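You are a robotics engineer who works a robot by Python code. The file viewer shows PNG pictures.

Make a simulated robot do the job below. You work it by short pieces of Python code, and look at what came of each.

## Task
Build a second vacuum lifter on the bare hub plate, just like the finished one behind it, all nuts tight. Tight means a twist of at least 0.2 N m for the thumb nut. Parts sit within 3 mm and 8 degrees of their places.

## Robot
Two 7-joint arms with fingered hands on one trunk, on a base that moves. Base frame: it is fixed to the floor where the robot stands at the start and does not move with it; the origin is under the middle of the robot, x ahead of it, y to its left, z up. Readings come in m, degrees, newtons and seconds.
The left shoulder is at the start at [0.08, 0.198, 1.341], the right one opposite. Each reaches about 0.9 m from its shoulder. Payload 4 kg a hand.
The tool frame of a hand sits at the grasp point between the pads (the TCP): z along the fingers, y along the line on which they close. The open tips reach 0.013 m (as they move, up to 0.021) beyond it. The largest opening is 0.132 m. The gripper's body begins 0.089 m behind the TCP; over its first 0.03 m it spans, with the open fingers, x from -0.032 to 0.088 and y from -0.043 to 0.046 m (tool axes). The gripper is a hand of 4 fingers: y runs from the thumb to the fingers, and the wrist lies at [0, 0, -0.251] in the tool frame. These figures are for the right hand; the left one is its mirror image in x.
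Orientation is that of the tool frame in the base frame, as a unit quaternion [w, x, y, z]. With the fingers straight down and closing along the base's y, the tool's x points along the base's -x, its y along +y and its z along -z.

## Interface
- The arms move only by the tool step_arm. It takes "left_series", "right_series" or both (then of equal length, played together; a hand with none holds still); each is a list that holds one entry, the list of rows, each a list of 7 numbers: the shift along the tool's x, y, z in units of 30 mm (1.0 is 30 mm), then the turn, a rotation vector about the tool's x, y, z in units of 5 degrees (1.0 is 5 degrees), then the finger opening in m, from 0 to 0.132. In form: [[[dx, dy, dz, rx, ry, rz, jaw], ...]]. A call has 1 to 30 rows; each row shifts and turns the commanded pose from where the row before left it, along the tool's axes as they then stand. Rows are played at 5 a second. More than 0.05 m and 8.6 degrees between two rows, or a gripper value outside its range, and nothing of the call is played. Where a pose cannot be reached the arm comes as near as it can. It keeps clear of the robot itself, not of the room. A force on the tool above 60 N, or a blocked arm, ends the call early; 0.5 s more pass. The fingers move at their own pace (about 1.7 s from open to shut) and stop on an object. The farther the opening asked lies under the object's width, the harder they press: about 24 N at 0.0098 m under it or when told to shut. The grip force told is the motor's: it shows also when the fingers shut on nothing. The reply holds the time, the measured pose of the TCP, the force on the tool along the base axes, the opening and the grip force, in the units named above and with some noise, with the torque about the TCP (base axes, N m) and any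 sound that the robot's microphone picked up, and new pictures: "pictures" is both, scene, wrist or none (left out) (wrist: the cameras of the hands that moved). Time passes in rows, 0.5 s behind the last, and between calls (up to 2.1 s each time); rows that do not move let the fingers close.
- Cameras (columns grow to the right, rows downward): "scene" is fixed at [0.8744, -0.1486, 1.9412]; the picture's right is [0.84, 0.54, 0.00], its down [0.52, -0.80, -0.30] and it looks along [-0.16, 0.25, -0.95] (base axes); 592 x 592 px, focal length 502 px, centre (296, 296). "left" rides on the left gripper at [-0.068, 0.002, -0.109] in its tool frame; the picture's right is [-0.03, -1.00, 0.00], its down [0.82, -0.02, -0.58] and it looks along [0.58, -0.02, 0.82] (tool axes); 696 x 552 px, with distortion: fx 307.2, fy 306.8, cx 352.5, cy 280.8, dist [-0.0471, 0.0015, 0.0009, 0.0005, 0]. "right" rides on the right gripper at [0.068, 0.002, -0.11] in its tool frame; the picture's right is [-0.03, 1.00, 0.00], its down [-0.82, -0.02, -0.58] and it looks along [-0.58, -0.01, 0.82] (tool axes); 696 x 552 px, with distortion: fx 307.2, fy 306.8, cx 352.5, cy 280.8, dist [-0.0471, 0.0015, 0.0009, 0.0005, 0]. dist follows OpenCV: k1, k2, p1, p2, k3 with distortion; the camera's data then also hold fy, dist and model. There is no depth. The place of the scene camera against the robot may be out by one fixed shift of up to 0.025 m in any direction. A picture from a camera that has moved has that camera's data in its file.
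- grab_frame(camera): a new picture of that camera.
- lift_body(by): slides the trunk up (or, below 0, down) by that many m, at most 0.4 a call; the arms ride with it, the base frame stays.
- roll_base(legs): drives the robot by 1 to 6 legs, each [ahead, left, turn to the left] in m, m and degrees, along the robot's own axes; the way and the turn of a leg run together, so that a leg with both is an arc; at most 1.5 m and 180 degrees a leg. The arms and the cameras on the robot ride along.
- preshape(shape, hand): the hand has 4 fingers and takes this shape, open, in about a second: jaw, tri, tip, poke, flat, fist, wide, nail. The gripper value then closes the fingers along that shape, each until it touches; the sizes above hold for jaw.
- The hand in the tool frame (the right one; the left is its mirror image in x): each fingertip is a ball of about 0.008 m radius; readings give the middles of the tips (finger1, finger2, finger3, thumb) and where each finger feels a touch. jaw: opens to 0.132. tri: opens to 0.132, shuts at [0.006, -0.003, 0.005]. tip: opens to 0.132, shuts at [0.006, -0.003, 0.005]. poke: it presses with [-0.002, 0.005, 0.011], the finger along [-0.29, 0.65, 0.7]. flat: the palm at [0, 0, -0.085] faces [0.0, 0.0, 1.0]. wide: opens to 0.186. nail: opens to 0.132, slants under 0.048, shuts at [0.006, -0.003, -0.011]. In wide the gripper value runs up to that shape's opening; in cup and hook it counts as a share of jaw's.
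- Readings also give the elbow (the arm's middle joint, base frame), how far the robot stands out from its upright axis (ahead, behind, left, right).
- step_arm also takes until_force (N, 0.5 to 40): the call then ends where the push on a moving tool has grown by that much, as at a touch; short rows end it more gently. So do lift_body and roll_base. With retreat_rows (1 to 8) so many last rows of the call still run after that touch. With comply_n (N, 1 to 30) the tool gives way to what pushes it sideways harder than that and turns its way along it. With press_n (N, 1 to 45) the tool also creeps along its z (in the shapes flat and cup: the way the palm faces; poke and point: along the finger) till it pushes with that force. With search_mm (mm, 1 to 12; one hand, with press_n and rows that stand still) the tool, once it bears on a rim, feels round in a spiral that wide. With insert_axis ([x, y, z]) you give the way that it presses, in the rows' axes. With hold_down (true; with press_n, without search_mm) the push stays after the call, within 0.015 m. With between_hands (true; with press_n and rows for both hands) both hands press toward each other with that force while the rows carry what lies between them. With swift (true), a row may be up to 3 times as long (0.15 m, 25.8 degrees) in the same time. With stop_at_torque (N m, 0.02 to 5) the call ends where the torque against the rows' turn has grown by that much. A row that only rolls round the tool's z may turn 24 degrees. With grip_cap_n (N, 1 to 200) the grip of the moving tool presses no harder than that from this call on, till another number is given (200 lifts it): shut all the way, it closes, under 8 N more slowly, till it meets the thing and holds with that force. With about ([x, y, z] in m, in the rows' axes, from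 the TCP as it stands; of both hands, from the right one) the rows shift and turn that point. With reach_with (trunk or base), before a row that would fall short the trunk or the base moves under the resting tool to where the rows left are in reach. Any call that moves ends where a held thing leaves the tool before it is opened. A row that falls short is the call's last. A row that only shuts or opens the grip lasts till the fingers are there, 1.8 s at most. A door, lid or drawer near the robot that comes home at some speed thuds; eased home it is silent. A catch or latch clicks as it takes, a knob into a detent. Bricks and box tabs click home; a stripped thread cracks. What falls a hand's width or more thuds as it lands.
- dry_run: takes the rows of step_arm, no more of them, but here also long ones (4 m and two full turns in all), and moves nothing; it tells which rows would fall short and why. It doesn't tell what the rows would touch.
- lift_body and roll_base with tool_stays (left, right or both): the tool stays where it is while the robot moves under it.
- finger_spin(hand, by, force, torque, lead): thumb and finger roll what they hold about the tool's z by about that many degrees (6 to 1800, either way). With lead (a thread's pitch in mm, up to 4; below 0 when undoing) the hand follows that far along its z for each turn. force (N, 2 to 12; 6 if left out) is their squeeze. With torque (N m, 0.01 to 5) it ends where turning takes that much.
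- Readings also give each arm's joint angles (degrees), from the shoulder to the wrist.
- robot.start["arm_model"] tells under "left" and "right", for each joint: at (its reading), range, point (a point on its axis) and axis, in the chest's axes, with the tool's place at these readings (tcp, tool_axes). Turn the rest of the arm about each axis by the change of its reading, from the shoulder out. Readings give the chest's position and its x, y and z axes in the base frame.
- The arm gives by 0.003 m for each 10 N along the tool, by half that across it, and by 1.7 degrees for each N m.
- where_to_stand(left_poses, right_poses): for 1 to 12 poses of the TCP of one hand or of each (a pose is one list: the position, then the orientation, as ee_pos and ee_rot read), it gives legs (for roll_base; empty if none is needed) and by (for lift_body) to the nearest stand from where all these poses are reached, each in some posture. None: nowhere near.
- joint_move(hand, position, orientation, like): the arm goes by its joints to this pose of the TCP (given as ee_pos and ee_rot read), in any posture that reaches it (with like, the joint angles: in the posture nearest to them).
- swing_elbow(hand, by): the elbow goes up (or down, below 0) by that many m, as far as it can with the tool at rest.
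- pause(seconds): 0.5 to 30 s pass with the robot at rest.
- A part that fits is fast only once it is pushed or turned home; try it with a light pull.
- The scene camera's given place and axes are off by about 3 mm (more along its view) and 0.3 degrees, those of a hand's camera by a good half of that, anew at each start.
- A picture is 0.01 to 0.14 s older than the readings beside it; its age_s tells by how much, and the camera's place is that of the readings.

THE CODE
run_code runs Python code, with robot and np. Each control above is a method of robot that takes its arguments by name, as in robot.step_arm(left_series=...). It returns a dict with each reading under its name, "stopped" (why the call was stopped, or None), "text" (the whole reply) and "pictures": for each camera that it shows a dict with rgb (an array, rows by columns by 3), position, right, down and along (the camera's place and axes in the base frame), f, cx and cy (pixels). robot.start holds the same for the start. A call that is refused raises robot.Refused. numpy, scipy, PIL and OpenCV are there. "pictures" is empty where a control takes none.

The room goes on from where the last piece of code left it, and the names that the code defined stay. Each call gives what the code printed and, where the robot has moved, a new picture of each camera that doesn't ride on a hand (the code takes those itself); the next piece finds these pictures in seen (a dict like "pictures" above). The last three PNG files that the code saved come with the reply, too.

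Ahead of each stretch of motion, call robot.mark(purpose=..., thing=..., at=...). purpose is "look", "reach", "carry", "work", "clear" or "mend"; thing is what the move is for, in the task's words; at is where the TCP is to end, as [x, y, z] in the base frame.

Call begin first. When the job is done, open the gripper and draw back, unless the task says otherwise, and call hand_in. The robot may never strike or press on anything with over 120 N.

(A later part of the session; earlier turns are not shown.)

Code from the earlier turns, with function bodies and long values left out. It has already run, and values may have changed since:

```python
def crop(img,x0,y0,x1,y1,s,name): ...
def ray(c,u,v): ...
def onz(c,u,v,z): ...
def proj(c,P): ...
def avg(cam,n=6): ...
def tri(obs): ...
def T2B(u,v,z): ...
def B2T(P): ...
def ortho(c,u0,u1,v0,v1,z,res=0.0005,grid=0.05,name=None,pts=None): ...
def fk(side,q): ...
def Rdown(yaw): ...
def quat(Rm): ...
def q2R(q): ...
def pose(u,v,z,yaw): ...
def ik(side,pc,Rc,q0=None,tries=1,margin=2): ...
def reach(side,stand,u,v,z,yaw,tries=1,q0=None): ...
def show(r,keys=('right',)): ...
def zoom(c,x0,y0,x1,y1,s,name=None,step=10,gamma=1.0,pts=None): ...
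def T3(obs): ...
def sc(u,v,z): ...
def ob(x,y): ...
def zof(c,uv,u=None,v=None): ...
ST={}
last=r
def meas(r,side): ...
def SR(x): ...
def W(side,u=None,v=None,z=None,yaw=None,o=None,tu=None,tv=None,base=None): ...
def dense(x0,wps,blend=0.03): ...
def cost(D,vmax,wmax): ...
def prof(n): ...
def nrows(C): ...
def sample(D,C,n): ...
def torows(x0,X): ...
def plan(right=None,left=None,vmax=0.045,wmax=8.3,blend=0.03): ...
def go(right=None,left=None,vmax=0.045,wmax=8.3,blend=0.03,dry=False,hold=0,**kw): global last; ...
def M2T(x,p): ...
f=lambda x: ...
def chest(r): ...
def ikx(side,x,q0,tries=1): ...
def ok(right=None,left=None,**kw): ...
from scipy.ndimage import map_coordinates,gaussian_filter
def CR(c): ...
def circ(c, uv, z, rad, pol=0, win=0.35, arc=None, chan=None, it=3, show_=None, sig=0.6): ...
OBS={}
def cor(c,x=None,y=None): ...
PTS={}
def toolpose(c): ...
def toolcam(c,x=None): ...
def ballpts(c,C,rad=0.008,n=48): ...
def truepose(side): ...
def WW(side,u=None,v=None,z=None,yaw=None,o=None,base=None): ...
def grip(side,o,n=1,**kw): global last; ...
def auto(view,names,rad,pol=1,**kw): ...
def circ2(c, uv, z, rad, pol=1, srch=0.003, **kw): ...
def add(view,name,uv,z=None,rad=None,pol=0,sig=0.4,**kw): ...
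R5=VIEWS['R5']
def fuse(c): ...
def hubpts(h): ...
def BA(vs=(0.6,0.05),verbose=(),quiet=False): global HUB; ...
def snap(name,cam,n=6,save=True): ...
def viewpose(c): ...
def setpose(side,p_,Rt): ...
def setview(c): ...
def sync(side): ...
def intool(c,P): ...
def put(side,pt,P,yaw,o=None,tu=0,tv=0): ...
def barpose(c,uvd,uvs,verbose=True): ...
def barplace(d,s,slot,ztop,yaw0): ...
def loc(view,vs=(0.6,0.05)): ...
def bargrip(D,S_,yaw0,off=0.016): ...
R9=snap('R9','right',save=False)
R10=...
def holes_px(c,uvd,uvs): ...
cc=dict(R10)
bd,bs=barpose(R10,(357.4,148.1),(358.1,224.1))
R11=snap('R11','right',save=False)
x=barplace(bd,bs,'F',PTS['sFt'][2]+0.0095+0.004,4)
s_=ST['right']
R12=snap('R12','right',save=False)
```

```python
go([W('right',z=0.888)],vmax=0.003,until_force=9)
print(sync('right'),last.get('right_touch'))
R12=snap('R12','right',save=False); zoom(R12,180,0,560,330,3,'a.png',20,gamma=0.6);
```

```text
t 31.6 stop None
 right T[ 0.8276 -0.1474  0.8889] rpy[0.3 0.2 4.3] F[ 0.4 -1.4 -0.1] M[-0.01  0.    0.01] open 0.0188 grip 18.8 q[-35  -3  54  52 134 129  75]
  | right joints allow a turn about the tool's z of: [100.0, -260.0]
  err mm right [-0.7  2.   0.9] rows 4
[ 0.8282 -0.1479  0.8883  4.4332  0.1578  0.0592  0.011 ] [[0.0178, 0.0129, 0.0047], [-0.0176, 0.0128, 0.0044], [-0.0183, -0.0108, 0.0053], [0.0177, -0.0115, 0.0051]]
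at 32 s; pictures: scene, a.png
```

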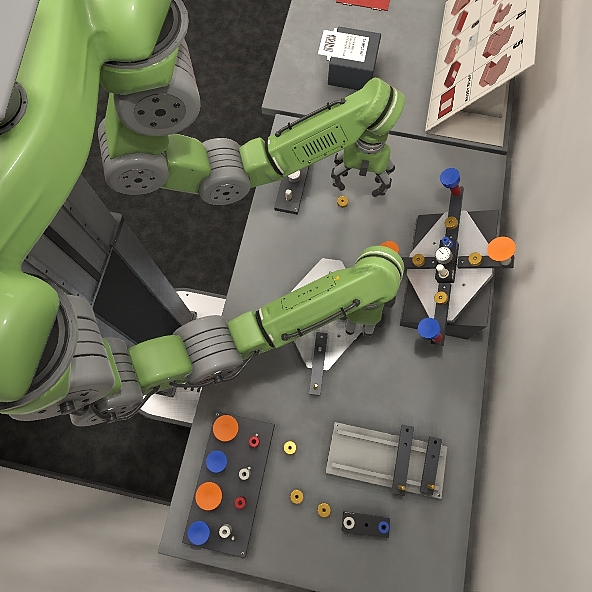

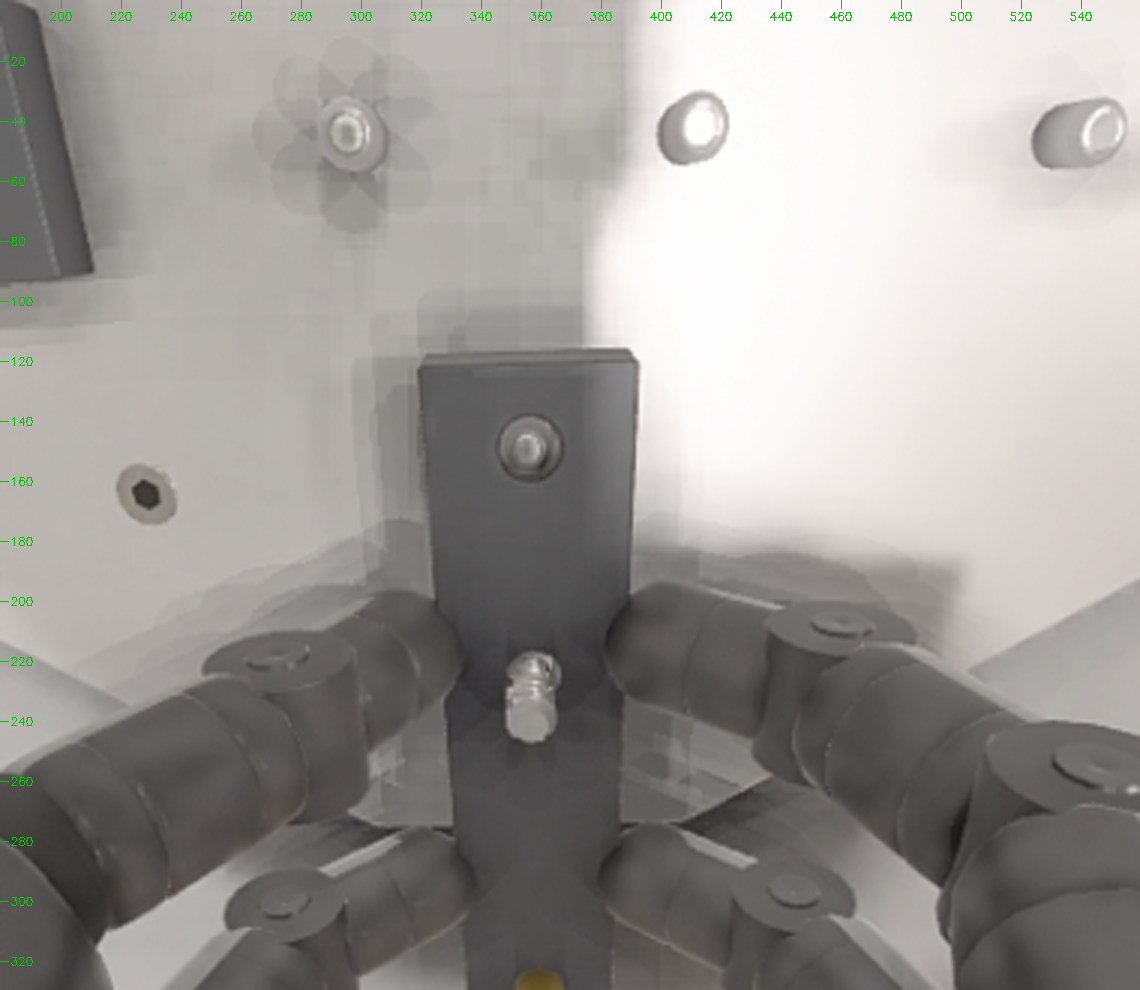

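```python
robot.mark(purpose='clear',thing='first short arm',at=list(T2B(0.828,-0.148,0.96)))
go([W('right',z=ST['right'][2]+0.003,o=0.034)],vmax=0.004)
D,S_=PTS['A3d'],PTS['A3s']; x=bargrip(D,S_,-90)
robot.mark(purpose='reach',thing='second long arm',at=list(T2B(*x[:3])))
wp=[WW('right',z=0.965,o=0.035),WW('right',0.86,-0.30,0.965,-45,0.035),W('right',z=0.955,base=x),W('right',z=0.92,base=x)]
if ok(wp): go(wp); R13=snap('R13','right')
```

```text
t 32.5 stop None
 right T[ 0.8268 -0.1499  0.8924] rpy[ 0.2 -0.1  4.3] F[ 0.5  0.1 -0.8] M[-0.02  0.02 -0.05] open 0.0269 grip 0.0 q[-35  -3  54  53 133 130  74]
  | right joints allow a turn about the tool's z of: [110.0, -260.0]
  err mm right [-1.5 -2.   1.1] rows 2
15 ['every row is in reach']
t 36.0 stop None
 right T[ 0.9629 -0.409   0.9211] rpy[  0.2   0.1 -90.3] F[-0.5  0.2 -0.4] M[0.03 0.02 0.  ] open 0.0348 grip 0.0 q[  0  16  34  58 128 138 128]
  | right joints allow a turn about the tool's z of: [50.0, -310.0]
  err mm right [-0.3 -2.4  1.1] rows 15
at 36 s; pictures: scene, R13.png
```

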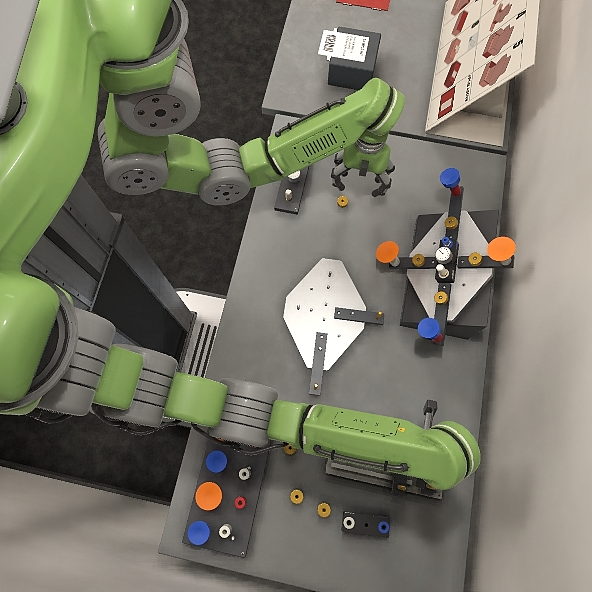

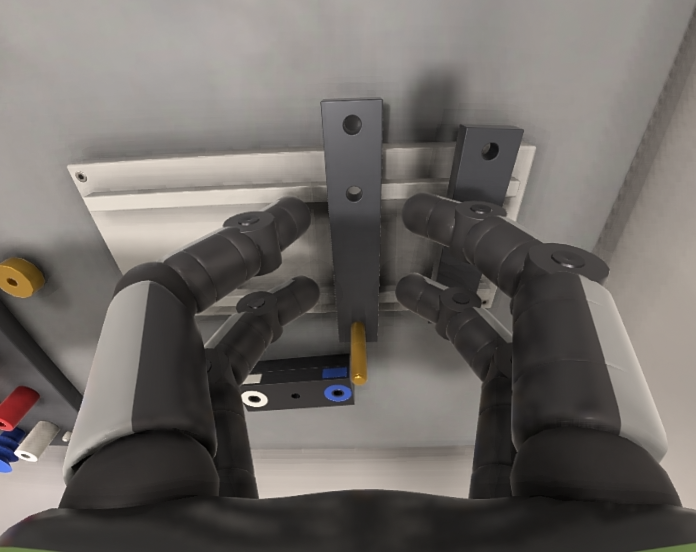

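```python
auto('R13',['A3d','A3s','A4d'],0.0036,sig=0.3); auto('R13',['N1'],0.003); auto('R13',['Bm'],0.003);auto('R13',['Bw'],0.0045);auto('R13',['Bb'],0.0045,chan=(0,0,1)); auto('R13',['rk'],0.0014); loc('R13')
print(setview(R13)); x=bargrip(PTS['A3d'],PTS['A3s'],-90,0.029); x[2]-=0.0005; print(x)
go([W('right',z=0.908,base=x),x],vmax=0.015)
print(sync('right'))
grip('right',0.011); print(last.get('right_touch'))
R14=snap('R14','right',save=False); zoom(R14,270,65,440,400,3,'a.png',gamma=0.6,step=20);
```

```text
R13 A3d [351.7 124.5] [ 0.9624 -0.362 ] d 7.5 rms 0.06 good 1.00
R13 A3s [353.7 192.8] [ 0.9624 -0.3898] d 7.6 rms 0.06 good 0.83
R13 A4d [489.6 150.9] [ 1.0198 -0.3735] d 7.1 rms 0.06 good 0.83
R13 N1 [ 11.6 281.8] [ 0.7407 -0.4433] d 6.1 rms 0.09 good 1.00
R13 Bm [295.3 395.6] [ 0.9125 -0.5507] d 6.4 rms 0.10 good 1.00
R13 Bw [254.  398.7] [ 0.8794 -0.5536] d 9.2 rms 0.12 good 1.00
R13 Bb [337.5 392.8] [ 0.9454 -0.5476] d 8.5 rms 0.17 good 1.00
R13 rk [ 80.5 176.3] [ 0.8249 -0.3809] d 2.6 rms 0.08 good 1.00
R13 dv [ 1.05  0.53  0.18  0.02  0.05 -0.01] {'A3d': [-0.0, 0.1], 'A3s': [-0.4, 0.4], 'A4d': [0.5, -0.3], 'N1': [-0.0, 0.0], 'Bm': [-0.1, -0.1], 'Bw': [-0.1, -0.2], 'Bb': [0.2, -0.2], 'rk': [0.3, 0.2]}
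[  0.9638  -0.4093   0.9205 -90.3158   0.2749  -0.1683   0.035 ]
[  0.96315799  -0.41954527   0.89586742 -90.33411269   0.           0.           0.035     ]
t 37.0 stop None
 right T[ 0.9629 -0.4181  0.898 ] rpy[ -0.2  -0.4 -90.1] F[-0.4  0.5  0. ] M[-0.   -0.01  0.  ] open 0.0348 grip 0.1 q[  1  18  30  59 130 134 129]
  | right joints allow a turn about the tool's z of: [40.0, -310.0]
  err mm right [-0.3  1.5  2.1] rows 2
[  0.9628  -0.4183   0.8974 -90.2022  -0.3871   0.3029   0.035 ]
t 38.2 stop None
 right T[ 0.9628 -0.418   0.8977] rpy[ -0.2  -0.4 -90.1] F[0.  0.6 0. ] M[-0.02  0.03 -0.03] open 0.0217 grip 23.8 q[  1  17  30  59 130 134 130]
  | right joints allow a turn about the tool's z of: [40.0, -310.0]
[[0.0171, 0.0126, 0.0043], [-0.0174, 0.012, 0.0052], [-0.0187, -0.0121, 0.0043], [0.0175, -0.0114, 0.0043]]
at 38 s; pictures: scene, a.png
```

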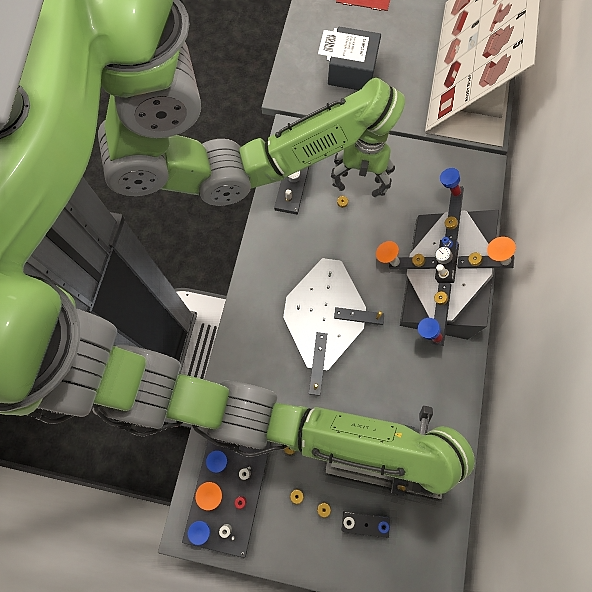

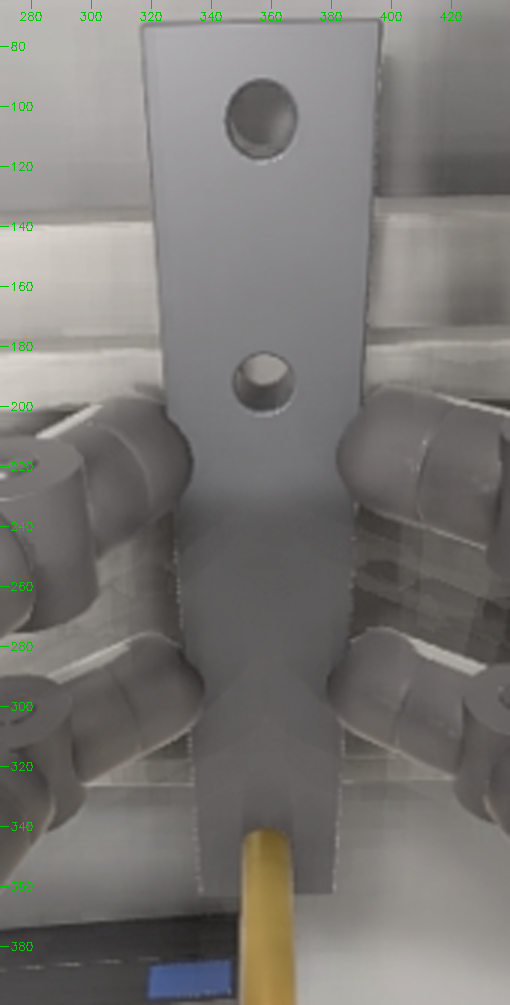

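```python
robot.mark(purpose='carry',thing='second long arm',at=list(T2B(0.7478,-0.04,0.888)))
wp=[WW('right',z=0.965,yaw=-88),WW('right',0.78,-0.26,0.965,15),WW('right',0.724,-0.07,0.955,85),WW('right',0.724,-0.042,0.932,94)]
if ok(wp): go(wp); R15=snap('R15','right'); zoom(R15,280,0,500,240,4,'a.png',gamma=0.8,pts=proj(cor(R15),[T2B(*PTS[k]) for k in ('dLt','sLt','h2','bLt','bRt')]))
```

```text
25 ['every row is in reach']
t 43.7 stop None
 right T[ 0.7243 -0.0398  0.9301] rpy[-0.2  0.1 94. ] F[ 0.6  0.6 -0.9] M[-0.02 -0.07 -0.01] open 0.0217 grip 24.0 q[-55  -6  67  43 132 131   3]
  | right joints allow a turn about the tool's z of: [190.0, -180.0]
  err mm right [ 0.3  2.2 -1.9] rows 25
at 44 s; pictures: scene, R15.png, a.png
```

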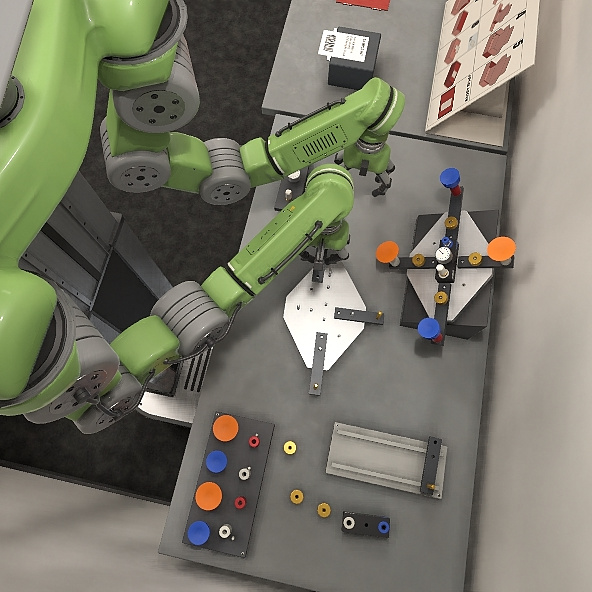

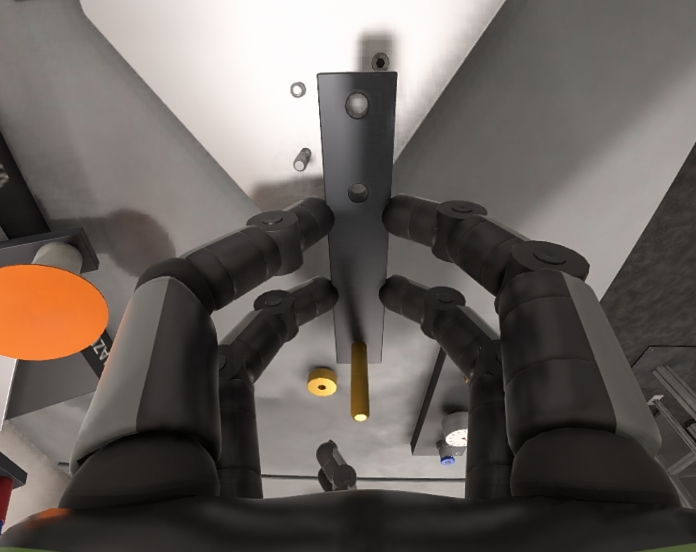

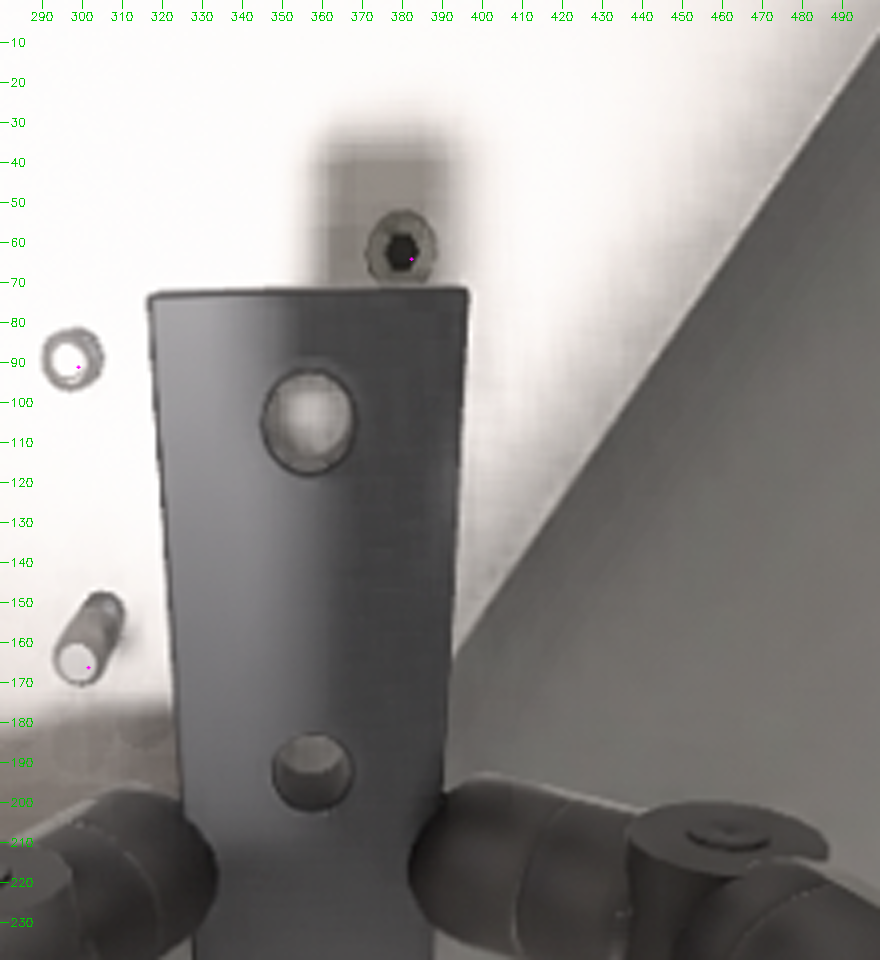

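```python
auto('R15',['dLt','sLt'],0.0019,-1,sig=0.3,srch=0.002); auto('R15',['h2'],0.0017,sig=0.25); auto('R15',['N4'],0.003)
BA(quiet=True)
cc=dict(R15); cc['rgb']=R14['rgb']; a,b=holes_px(cc,(356.5,104.5),(357.4,192.2))
print(setview(R15))
bd,bs=barpose(R15,(356.6,104.8),(357.5,192.2))
x=barplace(bd,bs,'L',PTS['sLt'][2]+0.0095+0.004,94); print(x.round(4))
go([W('right',z=x[2]+0.008,base=x),x],vmax=0.015,blend=0.008)
R16=snap('R16','right',save=False)
auto('R16',['h2'],0.0017,sig=0.25);auto('R16',['N4'],0.003); loc('R16')
print(setview(R16)); print(((x-ST['right'])[:3]*1000).round(2),(x-ST['right'])[3:6])
zoom(R16,280,0,500,240,4,'a.png',gamma=0.8,pts=proj(cor(R16),[T2B(*PTS[k]) for k in ('dLt','sLt','h2')]));
```

```text
R15 dLt [296.6  89.7] [ 0.7527 -0.0966] d 3.3 rms 0.07 good 1.00
R15 sLt [299.1 165. ] [ 0.7508 -0.0686] d 3.8 rms 0.03 good 1.00
R15 h2 [380.   62.6] [ 0.7175 -0.1081] d 3.5 rms 0.04 good 1.00
R15 N4 [321.4 387. ] [0.7455 0.1218] d 6.6 rms 0.05 good 1.00
right [-1.91  0.51  3.75 -0.1   0.13  0.09] sd [0.34 1.   1.4  0.07 0.08 0.07]
HUB [ 755.89 -153.12  876.87    4.     57.05   29.89   28.05   16.98   22.4     8.04    8.96   36.01   48.05]
R11 rms 0.39 dv [-0.3  -0.16  0.37  0.    0.01  0.01] [('bRt', [-0.9, 0.6])]
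R15 rms 0.10 dv [ 0.57  0.28  0.14  0.01  0.02 -0.  ] []
[(array([356.6, 104.6]), np.float64(7.6), np.float64(0.03), np.float64(1.0)), (array([357.4, 191.6]), np.float64(7.7), np.float64(0.05), np.float64(1.0))]
[ 0.7239 -0.0396  0.9296 94.0874 -0.0277 -0.2974  0.011 ]
holes in tool [55.8  1.3  1.2] [27.7  1.2  1.2]
[ 0.749  -0.0405  0.914  94.3357  0.      0.      0.011 ]
t 44.9 stop None
 right T[ 0.7501 -0.0415  0.9161] rpy[ 0.1 -0.4 94.1] F[-0.   0.4 -1.3] M[-0.02  0.04 -0.01] open 0.0217 grip 23.8 q[-52  -1  61  42 134 128   2]
  | right joints allow a turn about the tool's z of: [180.0, -180.0]
  err mm right [ 1.1 -1.   2.1] rows 4
R16 h2 [446.7  69.6] [ 0.7168 -0.1083] d 3.5 rms 0.03 good 1.00
R16 N4 [352.5 402.2] [0.7444 0.1203] d 8.0 rms 0.13 good 0.50
  dropped
R16 dv [ 0.16  0.52  0.3  -0.01  0.    0.  ] {'h2': [0.0, 0.0]}
[ 0.7501 -0.041   0.9156 93.8969  0.3344  0.1041  0.011 ]
[-1.03  0.51 -1.65] [ 0.43884942 -0.33442309 -0.10406636]
at 45 s; pictures: scene, a.png
```

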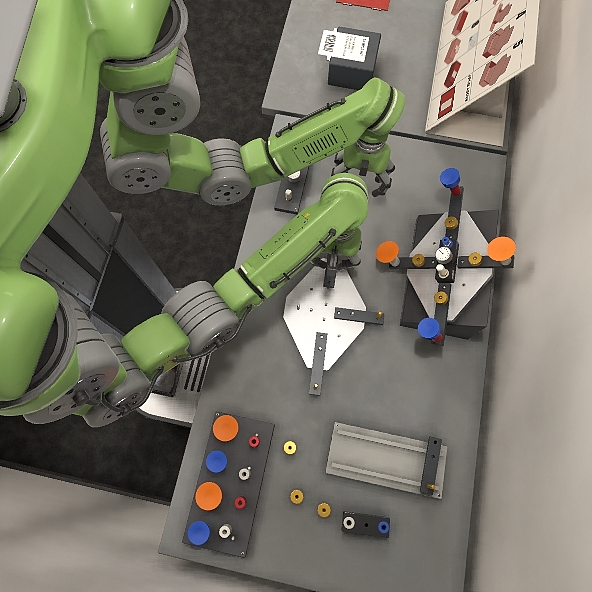

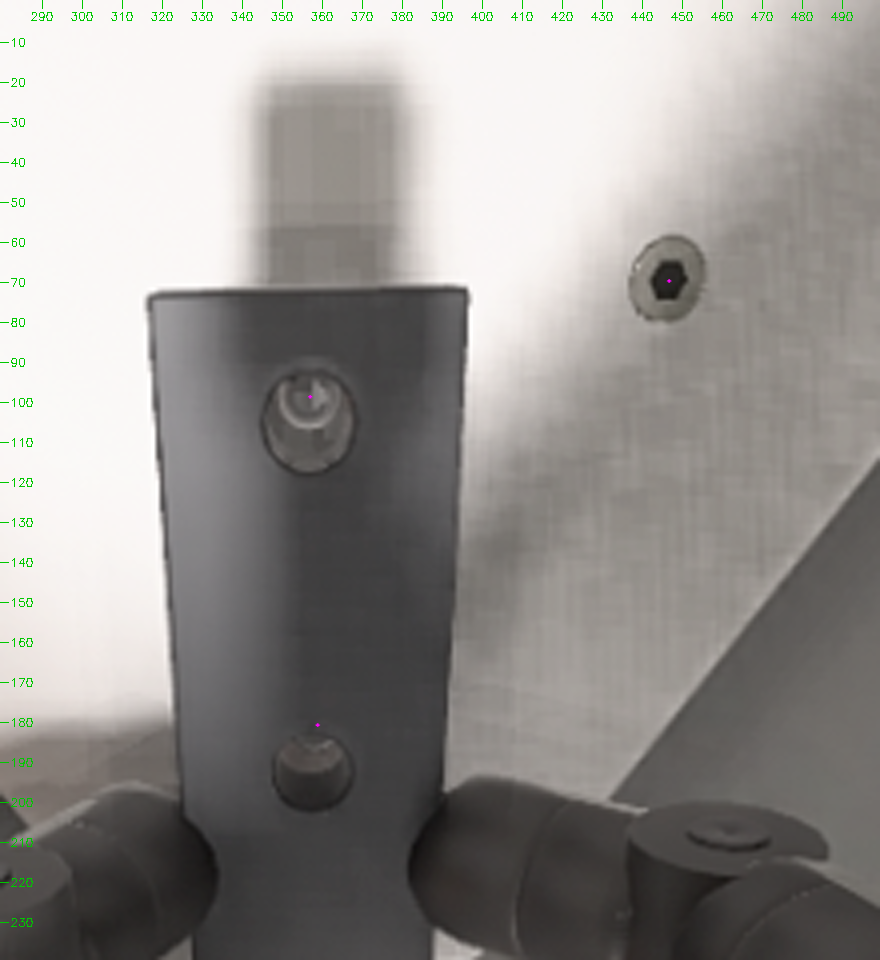

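```python
def part(side,x,g=0.6):
    s=ST[side]; y=s+(x-s)*g; y[2]=x[2]; y[4:6]=s[4:6]+(x-s)[4:6]*0.3; y[6]=x[6]; return y
y=part('right',x,0.5)
go([W('right',z=y[2]-0.001,base=y),W('right',z=0.887,base=y)],vmax=0.004,blend=0.001,until_force=10)
print(sync('right'),last.get('right_touch'))
R17=snap('R17','right',save=False); zoom(R17,200,0,520,330,3,'a.png',20,gamma=0.6);
```

```text
t 47.0 stop None
 right T[ 0.7491 -0.0407  0.8875] rpy[ 0.1 -0.4 94.4] F[0.  0.1 2.9] M[-0.01 -0.04 -0.01] open 0.0220 grip 24.1 q[-52   0  56  43 138 123   5]
  | right joints allow a turn about the tool's z of: [170.0, -180.0]
  err mm right [-0.5  0.1  0.5] rows 9
[ 0.7484 -0.0424  0.8871 94.4829  0.3652  0.1478  0.011 ] [[0.0183, 0.0135, 0.0037], [-0.0175, 0.0121, 0.004], [-0.0185, -0.0122, 0.0049], [0.0189, -0.0115, 0.0052]]
at 47 s; pictures: scene, a.png
```

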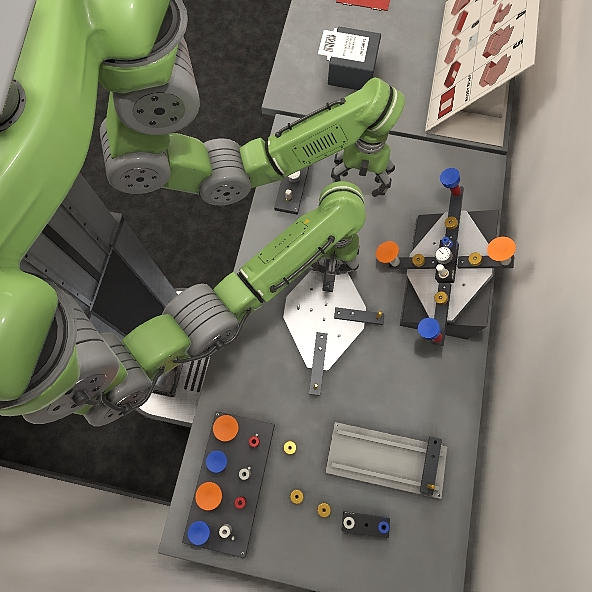

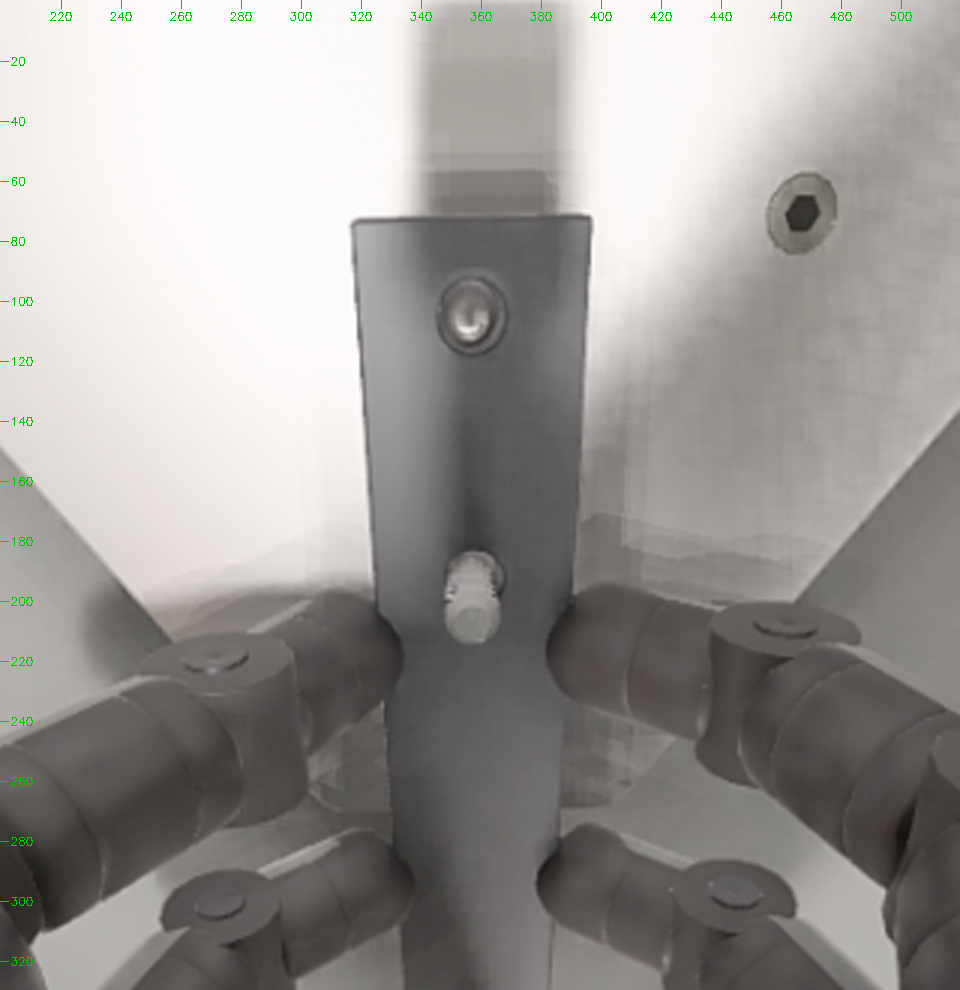

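```python
robot.mark(purpose='clear',thing='second long arm',at=list(T2B(0.749,-0.041,0.96)))
go([W('right',z=ST['right'][2]+0.003,o=0.034)],vmax=0.004)
D,S_=PTS['A4d'],PTS['A4s']; x=bargrip(D,S_,90,0.019)
robot.mark(purpose='reach',thing='second short arm',at=list(T2B(*x[:3])))
wp=[WW('right',z=0.965,o=0.035),WW('right',0.83,-0.32,0.965,90,0.035),W('right',z=0.958,base=x),W('right',z=0.92,base=x)]
if ok(wp): go(wp,blend=0.04); R18=snap('R18','right')
```

```text
t 47.9 stop None
 right T[ 0.7485 -0.0405  0.8895] rpy[-0.1 -0.3 94.6] F[ 0.4 -0.1  0.4] M[ 0.02 -0.01  0.02] open 0.0270 grip 0.1 q[-52   0  57  43 137 124   4]
  | right joints allow a turn about the tool's z of: [180.0, -180.0]
  err mm right [ 0.1  1.9 -0.6] rows 2
15 ['every row is in reach']
t 51.5 stop None
 right T[ 1.0189 -0.4187  0.9219] rpy[-0.   0.3 88.4] F[-0.2  0.4  0. ] M[-0.01  0.03  0.01] open 0.0350 grip 0.1 q[  1  28  41  27 140 119 -40]
  | right joints allow a turn about the tool's z of: [220.0, -140.0]
  err mm right [-0.1  2.1  1.9] rows 15
at 52 s; pictures: scene, R18.png
```

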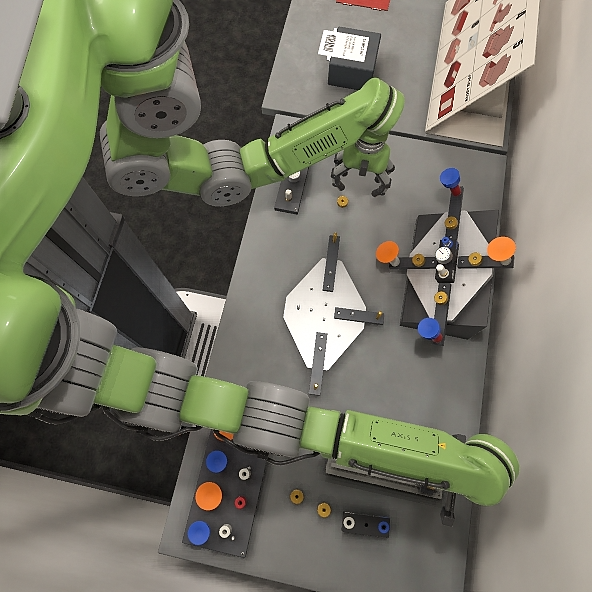

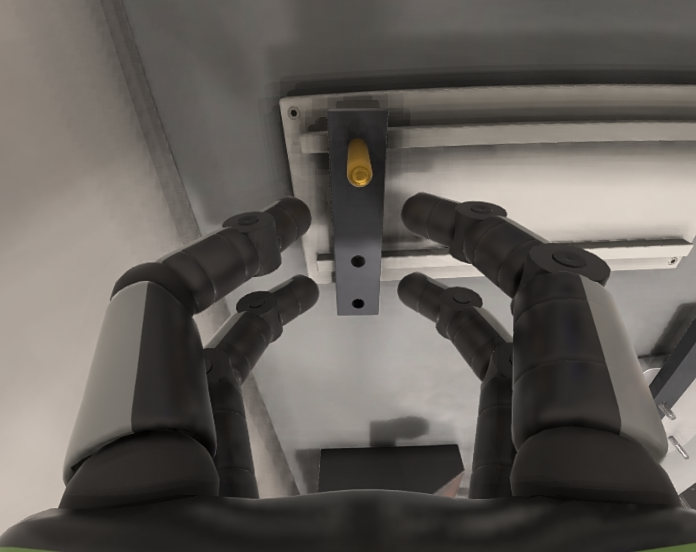

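```python
auto('R18',['A4d','A4s'],0.0036,sig=0.3); auto('R18',['rk'],0.0014); loc('R18')
print(setview(R18)); x=bargrip(PTS['A4d'],PTS['A4s'],90,0.019); x[2]-=0.0005; y=part('right',x,0.8); print(x)
go([W('right',z=0.908,base=y),y],vmax=0.012)
print(sync('right'))
grip('right',0.011); print(last.get('right_touch'))
R19=snap('R19','right',save=False); zoom(R19,270,105,440,400,3,'a.png',gamma=0.5,step=20);
```

```text
R18 A4d [357.7 303.2] [ 1.02   -0.3744] d 6.8 rms 0.05 good 1.00
R18 A4s [357.7 261. ] [ 1.0189 -0.4021] d 7.1 rms 0.05 good 1.00
R18 rk [672.5 261. ] [ 0.8255 -0.3819] d 2.4 rms 0.07 good 1.00
R18 dv [-0.41  0.35  0.34 -0.01 -0.02 -0.01] {'A4d': [0.4, 0.3], 'A4s': [-0.3, -0.2], 'rk': [-0.2, 0.0]}
[ 1.0199 -0.4194  0.9216 88.4701 -0.0415  0.0136  0.035 ]
[ 1.01899135 -0.42081513  0.89622275 88.40372559  0.          0.          0.035     ]
t 52.7 stop None
 right T[ 1.0173 -0.4223  0.896 ] rpy[-0.   0.3 88.3] F[-1.  -0.4  0. ] M[-0.01 -0.01 -0.01] open 0.0350 grip 0.1 q[  1  28  37  28 142 114 -37]
  | right joints allow a turn about the tool's z of: [210.0, -140.0]
  err mm right [-1.9 -1.8 -0.2] rows 4
[ 1.018  -0.4224  0.8959 88.3773 -0.1515 -0.0912  0.035 ]
t 54.4 stop None
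 right T[ 1.0174 -0.4205  0.8965] rpy[-0.   0.3 88.4] F[-0.2  0.3 -0.1] M[ 0.04  0.01 -0.02] open 0.0220 grip 24.3 q[  1  28  38  28 142 114 -37]
  | right joints allow a turn about the tool's z of: [210.0, -140.0]
[[0.0182, 0.0126, 0.004], [-0.0178, 0.0113, 0.0038], [-0.0182, -0.0123, 0.0043], [0.019, -0.0123, 0.0041]]
at 54 s; pictures: scene, a.png
```

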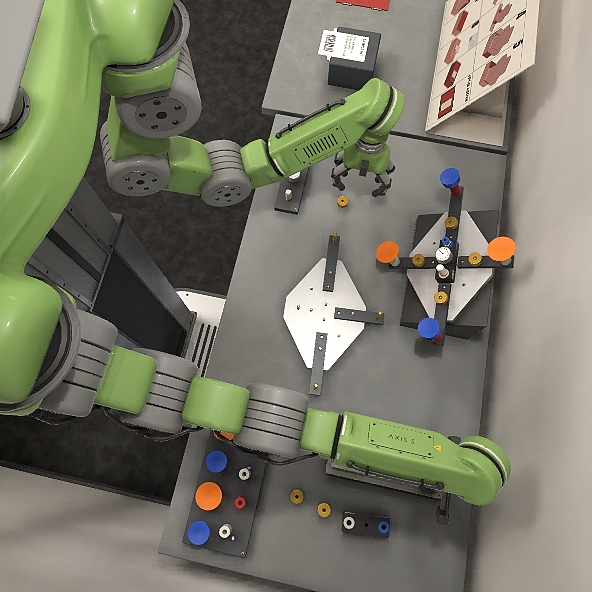

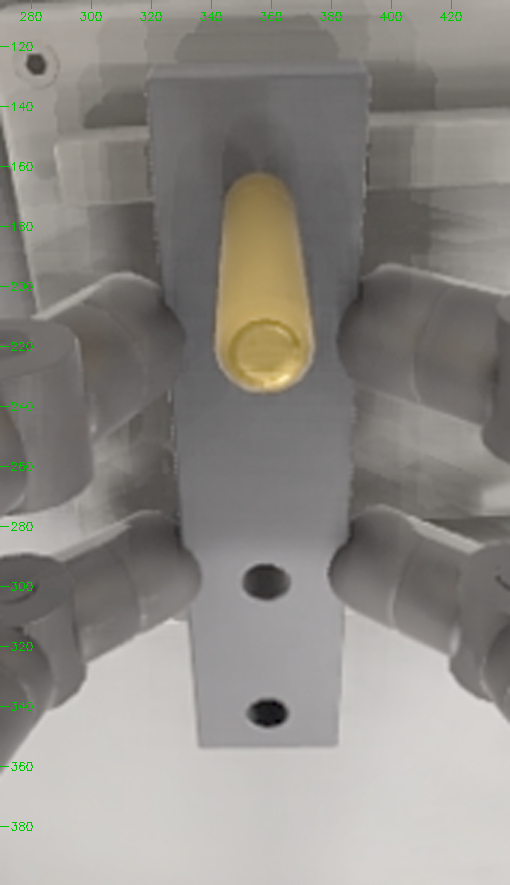

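```python
add('R18','rk2',(293.3,113),0.876,0.0016,1); add('R19','rk2',(281.6,125.8),0.876,0.0016,1); add('R13','rk2',(486,302),sig=1.0); OBS.pop(('R13','rk2'))
robot.mark(purpose='carry',thing='second short arm',at=list(T2B(0.679,-0.1585,0.888)))
wp=[WW('right',z=0.965,yaw=86),WW('right',0.70,-0.22,0.96,12),WW('right',0.678,-0.17,0.925,4)]
if ok(wp): go(wp); R20=snap('R20','right'); zoom(R20,260,220,460,420,5,'a.png',gamma=0.8,pts=proj(cor(R20),[T2B(*PTS[k]) for k in ('dNt','sNt','h2','h1','bLt','bRt','dFt','sFt','dRt')]))
```

```text
R18 rk2 [293.4 112.7] [ 1.0448 -0.4696] d 2.5 rms 0.02 good 1.00
R19 rk2 [281.6 126. ] [ 1.043  -0.4694] d 2.5 rms 0.02 good 1.00
14 ['every row is in reach']
t 58.3 stop None
 right T[ 0.6768 -0.1685  0.9259] rpy[-0.3  0.1  4. ] F[-0.6  0.  -1.6] M[-0.01 -0.03  0.01] open 0.0220 grip 23.8 q[-48 -33  66  80 118 150  73]
  | right joints allow a turn about the tool's z of: [110.0, -260.0]
  err mm right [-1.2  1.5  0.9] rows 14
at 58 s; pictures: scene, R20.png, a.png
```

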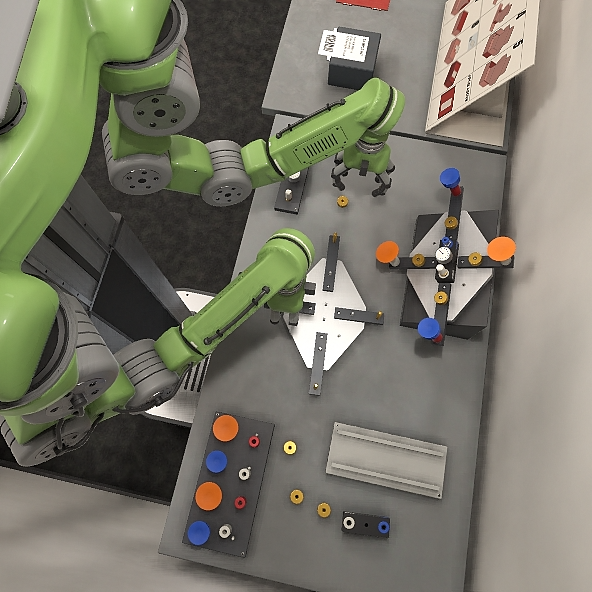

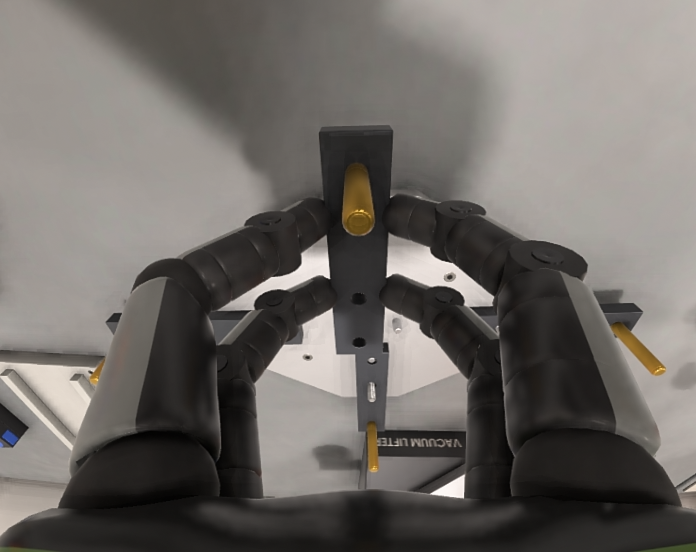

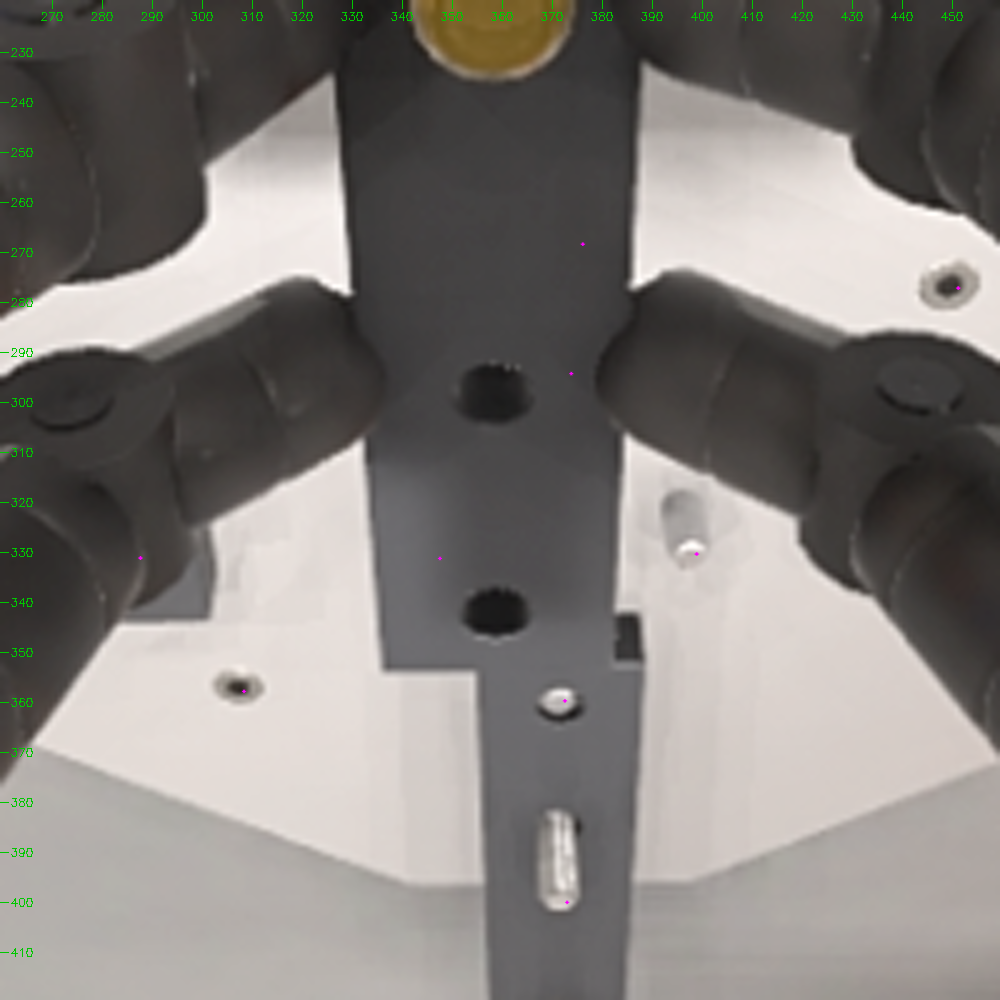

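```python
add('R20','h2',(449.4,276.7),sig=0.3); add('R20','h1',(307.2,357.1),sig=0.3); add('R20','bLt',(397.7,330),sig=0.5); add('R20','dFt',(371.5,359.6),sig=0.5); add('R20','sFt',(371.5,399.3),sig=0.7)
BA(quiet=True,verbose=('A4','rk'))
def edge_row(img,row,c0,w=4):
    g=gaussian_filter(img.astype(float).mean(2),0.6)[row-1:row+2].mean(0); d=abs(np.gradient(g)); i=int(round(c0)); k=i-w+d[i-w:i+w+1].argmax(); a,b,c=d[k-1:k+2]; return k+0.5*(a-c)/(a-2*b+c)
def width(c,row,cl,cr,zt):
    tc=toolcam(c); P=[]
    for col in (cl,cr):
        o,d=ray(tc,edge_row(c['rgb'],row,col),row); P.append(o+d*(zt-o[2])/d[2])
    return round(abs(P[1][1]-P[0][1])*1000,2)
print([width(R15,rw_,cl,cr,0.0012) for rw_,cl,cr in [(90,317.5,395.5),(110,319,394.5),(130,320,394),(150,321.5,393)]])
print([width(R5,rw_,cl,cr,0.0008) for rw_,cl,cr in [(125,318,392),(140,319.5,391),(150,320,390.5)]])
print([width(R20,rw_,cl,cr,0.001) for rw_,cl,cr in [(135,319.5,392),(150,320.5,391),(170,322,390),(250,328,387),(265,329.5,386.5),(320,333.5,383.5),(335,335,383)]])
tc=toolcam(R20); cc=dict(R20); cc['rgb']=R19['rgb']; a,b=holes_px(cc,(358.7,342),(358.3,298.5)); a2,b2=holes_px(R20,(358.7,342),(358.3,298.5))
for zt in (0.0,0.001,0.002):
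    P=[o+d*(zt-o[2])/d[2] for o,d in (ray(tc,*a2),ray(tc,*b2))]; print(zt,(np.array(P)*1000).round(2).tolist(),np.linalg.norm(P[0]-P[1]))
```

```text
right [-1.91  0.58  3.77 -0.11  0.11  0.08] sd [0.28 0.99 1.39 0.06 0.07 0.06]
HUB [ 755.94 -153.34  876.82    3.99   57.01   29.87   28.06   16.97   22.47    8.2     9.12   36.     48.02]
R11 rms 0.40 dv [-0.45 -0.26  0.39  0.    0.01  0.01] [('bRt', [-0.9, 0.6])]
R20 rms 0.18 dv [ 0.59  0.1  -0.28 -0.    0.01 -0.  ] []
A4d [ 1.0201 -0.3738  0.8946] [0.4 0.3 1.7]
A4s [ 1.0189 -0.4018  0.8946] [0.4 0.3 1.7]
rk [ 0.8262 -0.3816  0.8768] [0.3 0.3 1.7]
rk2 [ 1.0476 -0.4674  0.8571] [ 3.1  1.8 16.6]
[np.float64(24.13), np.float64(24.07), np.float64(24.05), np.float64(24.14)]
[np.float64(24.0), np.float64(23.92), np.float64(23.96)]
[np.float64(24.16), np.float64(24.23), np.float64(24.1), np.float64(24.05), np.float64(24.01), np.float64(24.06), np.float64(24.14)]
[(array([358.9, 342.3]), np.float64(7.0), np.float64(0.05), np.float64(1.0)), (array([358.3, 298.7]), np.float64(7.1), np.float64(0.05), np.float64(1.0))]
[(array([358.8, 342.1]), np.float64(6.8), np.float64(0.08), np.float64(1.0)), (array([358.2, 298.6]), np.float64(6.8), np.float64(0.15), np.float64(0.9166666666666666))]
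0.0 [[-48.46, 0.56, 0.0], [-20.59, 0.69, 0.0]] 0.027868056058284303
0.001 [[-49.52, 0.56, 1.0], [-21.39, 0.7, 1.0]] 0.028127871663040985
0.002 [[-50.58, 0.57, 2.0], [-22.2, 0.7, 2.0]] 0.028387687267797664
at 58 s; pictures: none, as the robot has not moved
```

```python
for k in [k for k in OBS if k[1]=='rk2']: OBS.pop(k)
bd,bs=np.array([-49.2,0.56,0.7])/1000,np.array([-21.15,0.7,0.7])/1000
print(setview(R20))
x=barplace(bd,bs,'N',PTS['sNt'][2]+0.0095+0.003,4); print(x.round(4)); x[4:6]=ST['right'][4:6]*0.6
go([W('right',z=x[2]+0.005,base=x),x],vmax=0.008,blend=0.005)
R21=snap('R21','right',save=False)
auto('R21',['h1'],0.0017,sig=0.3); auto('R21',['dFt'],0.0019,-1,sig=0.4,srch=0.002); loc('R21')
print(setview(R21)); print(((x-ST['right'])[:3]*1000).round(2),(x-ST['right'])[3:6])
zoom(R21,260,220,460,420,5,'a.png',gamma=0.8,pts=proj(cor(R21),[T2B(*PTS[k]) for k in ('dNt','sNt','h2','h1','bLt','bRt','dFt','sFt','dRt')]));
```

```text
[ 0.6775 -0.1682  0.9254  4.0045 -0.2802  0.0445  0.011 ]
[ 0.6771 -0.1596  0.9125  4.275   0.      0.      0.011 ]
t 59.1 stop None
 right T[ 0.6771 -0.1606  0.9115] rpy[-0.3  0.1  4.1] F[-0.1  0.7 -0.4] M[-0.04  0.03 -0.02] open 0.0220 grip 23.3 q[-49 -30  61  80 120 147  76]
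  | right joints allow a turn about the tool's z of: [110.0, -260.0]
  err mm right [-0. -1. -1.] rows 3
R21 h1 [294.3 372.5] [ 0.7966 -0.1983] d 3.3 rms 0.11 good 0.90
R21 dFt [361.2 376.3] [ 0.7879 -0.1506] d 4.5 rms 0.11 good 1.00
R21 dv [-0.49 -0.88  0.18  0.02 -0.01 -0.  ] {'h1': [-0.1, 0.1], 'dFt': [-0.0, -0.6]}
[ 0.6774 -0.1606  0.9106  4.0171 -0.3048 -0.0306  0.011 ]
[-0.26  0.93  1.89] [0.25787806 0.1367159  0.0573195 ]
at 59 s; pictures: scene, a.png
```

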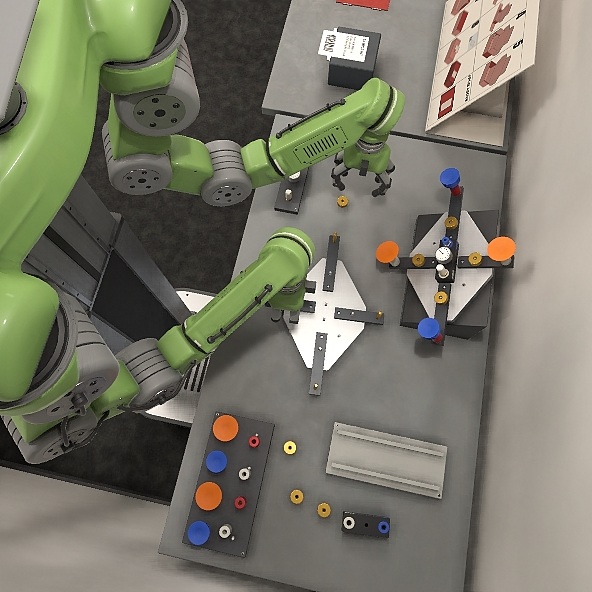

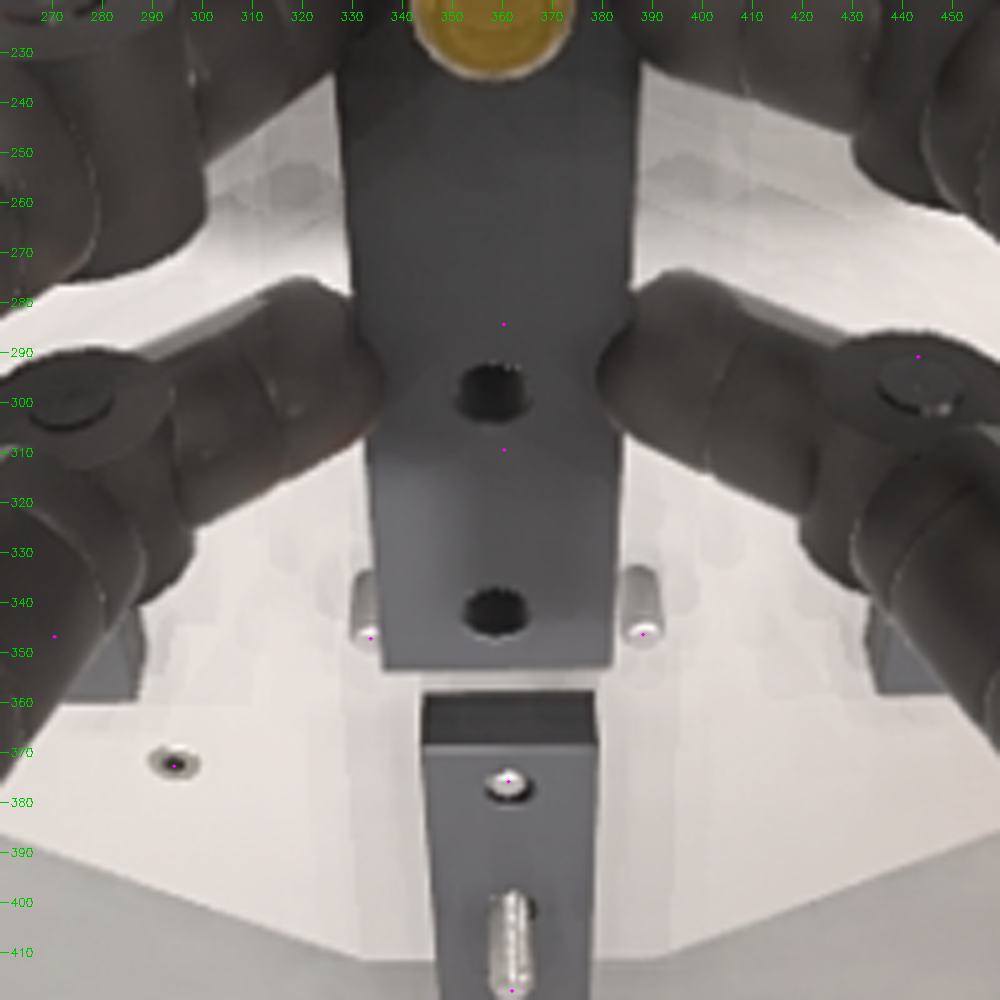

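```python
y=part('right',x,0.8)
go([W('right',z=0.9102,base=y),W('right',z=0.8875,base=y)],vmax=0.004,blend=0.0005,until_force=10)
print(sync('right'),last.get('right_touch'))
R22=snap('R22','right',save=False); zoom(R22,260,220,460,450,4,'a.png',20,gamma=0.6);
```

```text
t 61.2 stop None
 right T[ 0.6773 -0.1582  0.8897] rpy[0.2 0.2 4.4] F[ 0.2 -2.1 -0.6] M[-0.04 -0.05 -0.07] open 0.0209 grip 23.5 q[-49 -28  55  82 125 142  80]
  | right joints allow a turn about the tool's z of: [110.0, -260.0]
  err mm right [0.1 1.6 2.2] rows 8
[ 0.6775 -0.1584  0.8893  4.3749  0.1542  0.1653  0.011 ] [[0.0176, 0.012, 0.0046], [-0.0175, 0.0121, 0.0033], [-0.0188, -0.0119, 0.0046], [0.0181, -0.012, 0.0035]]
at 61 s; pictures: scene, a.png
```

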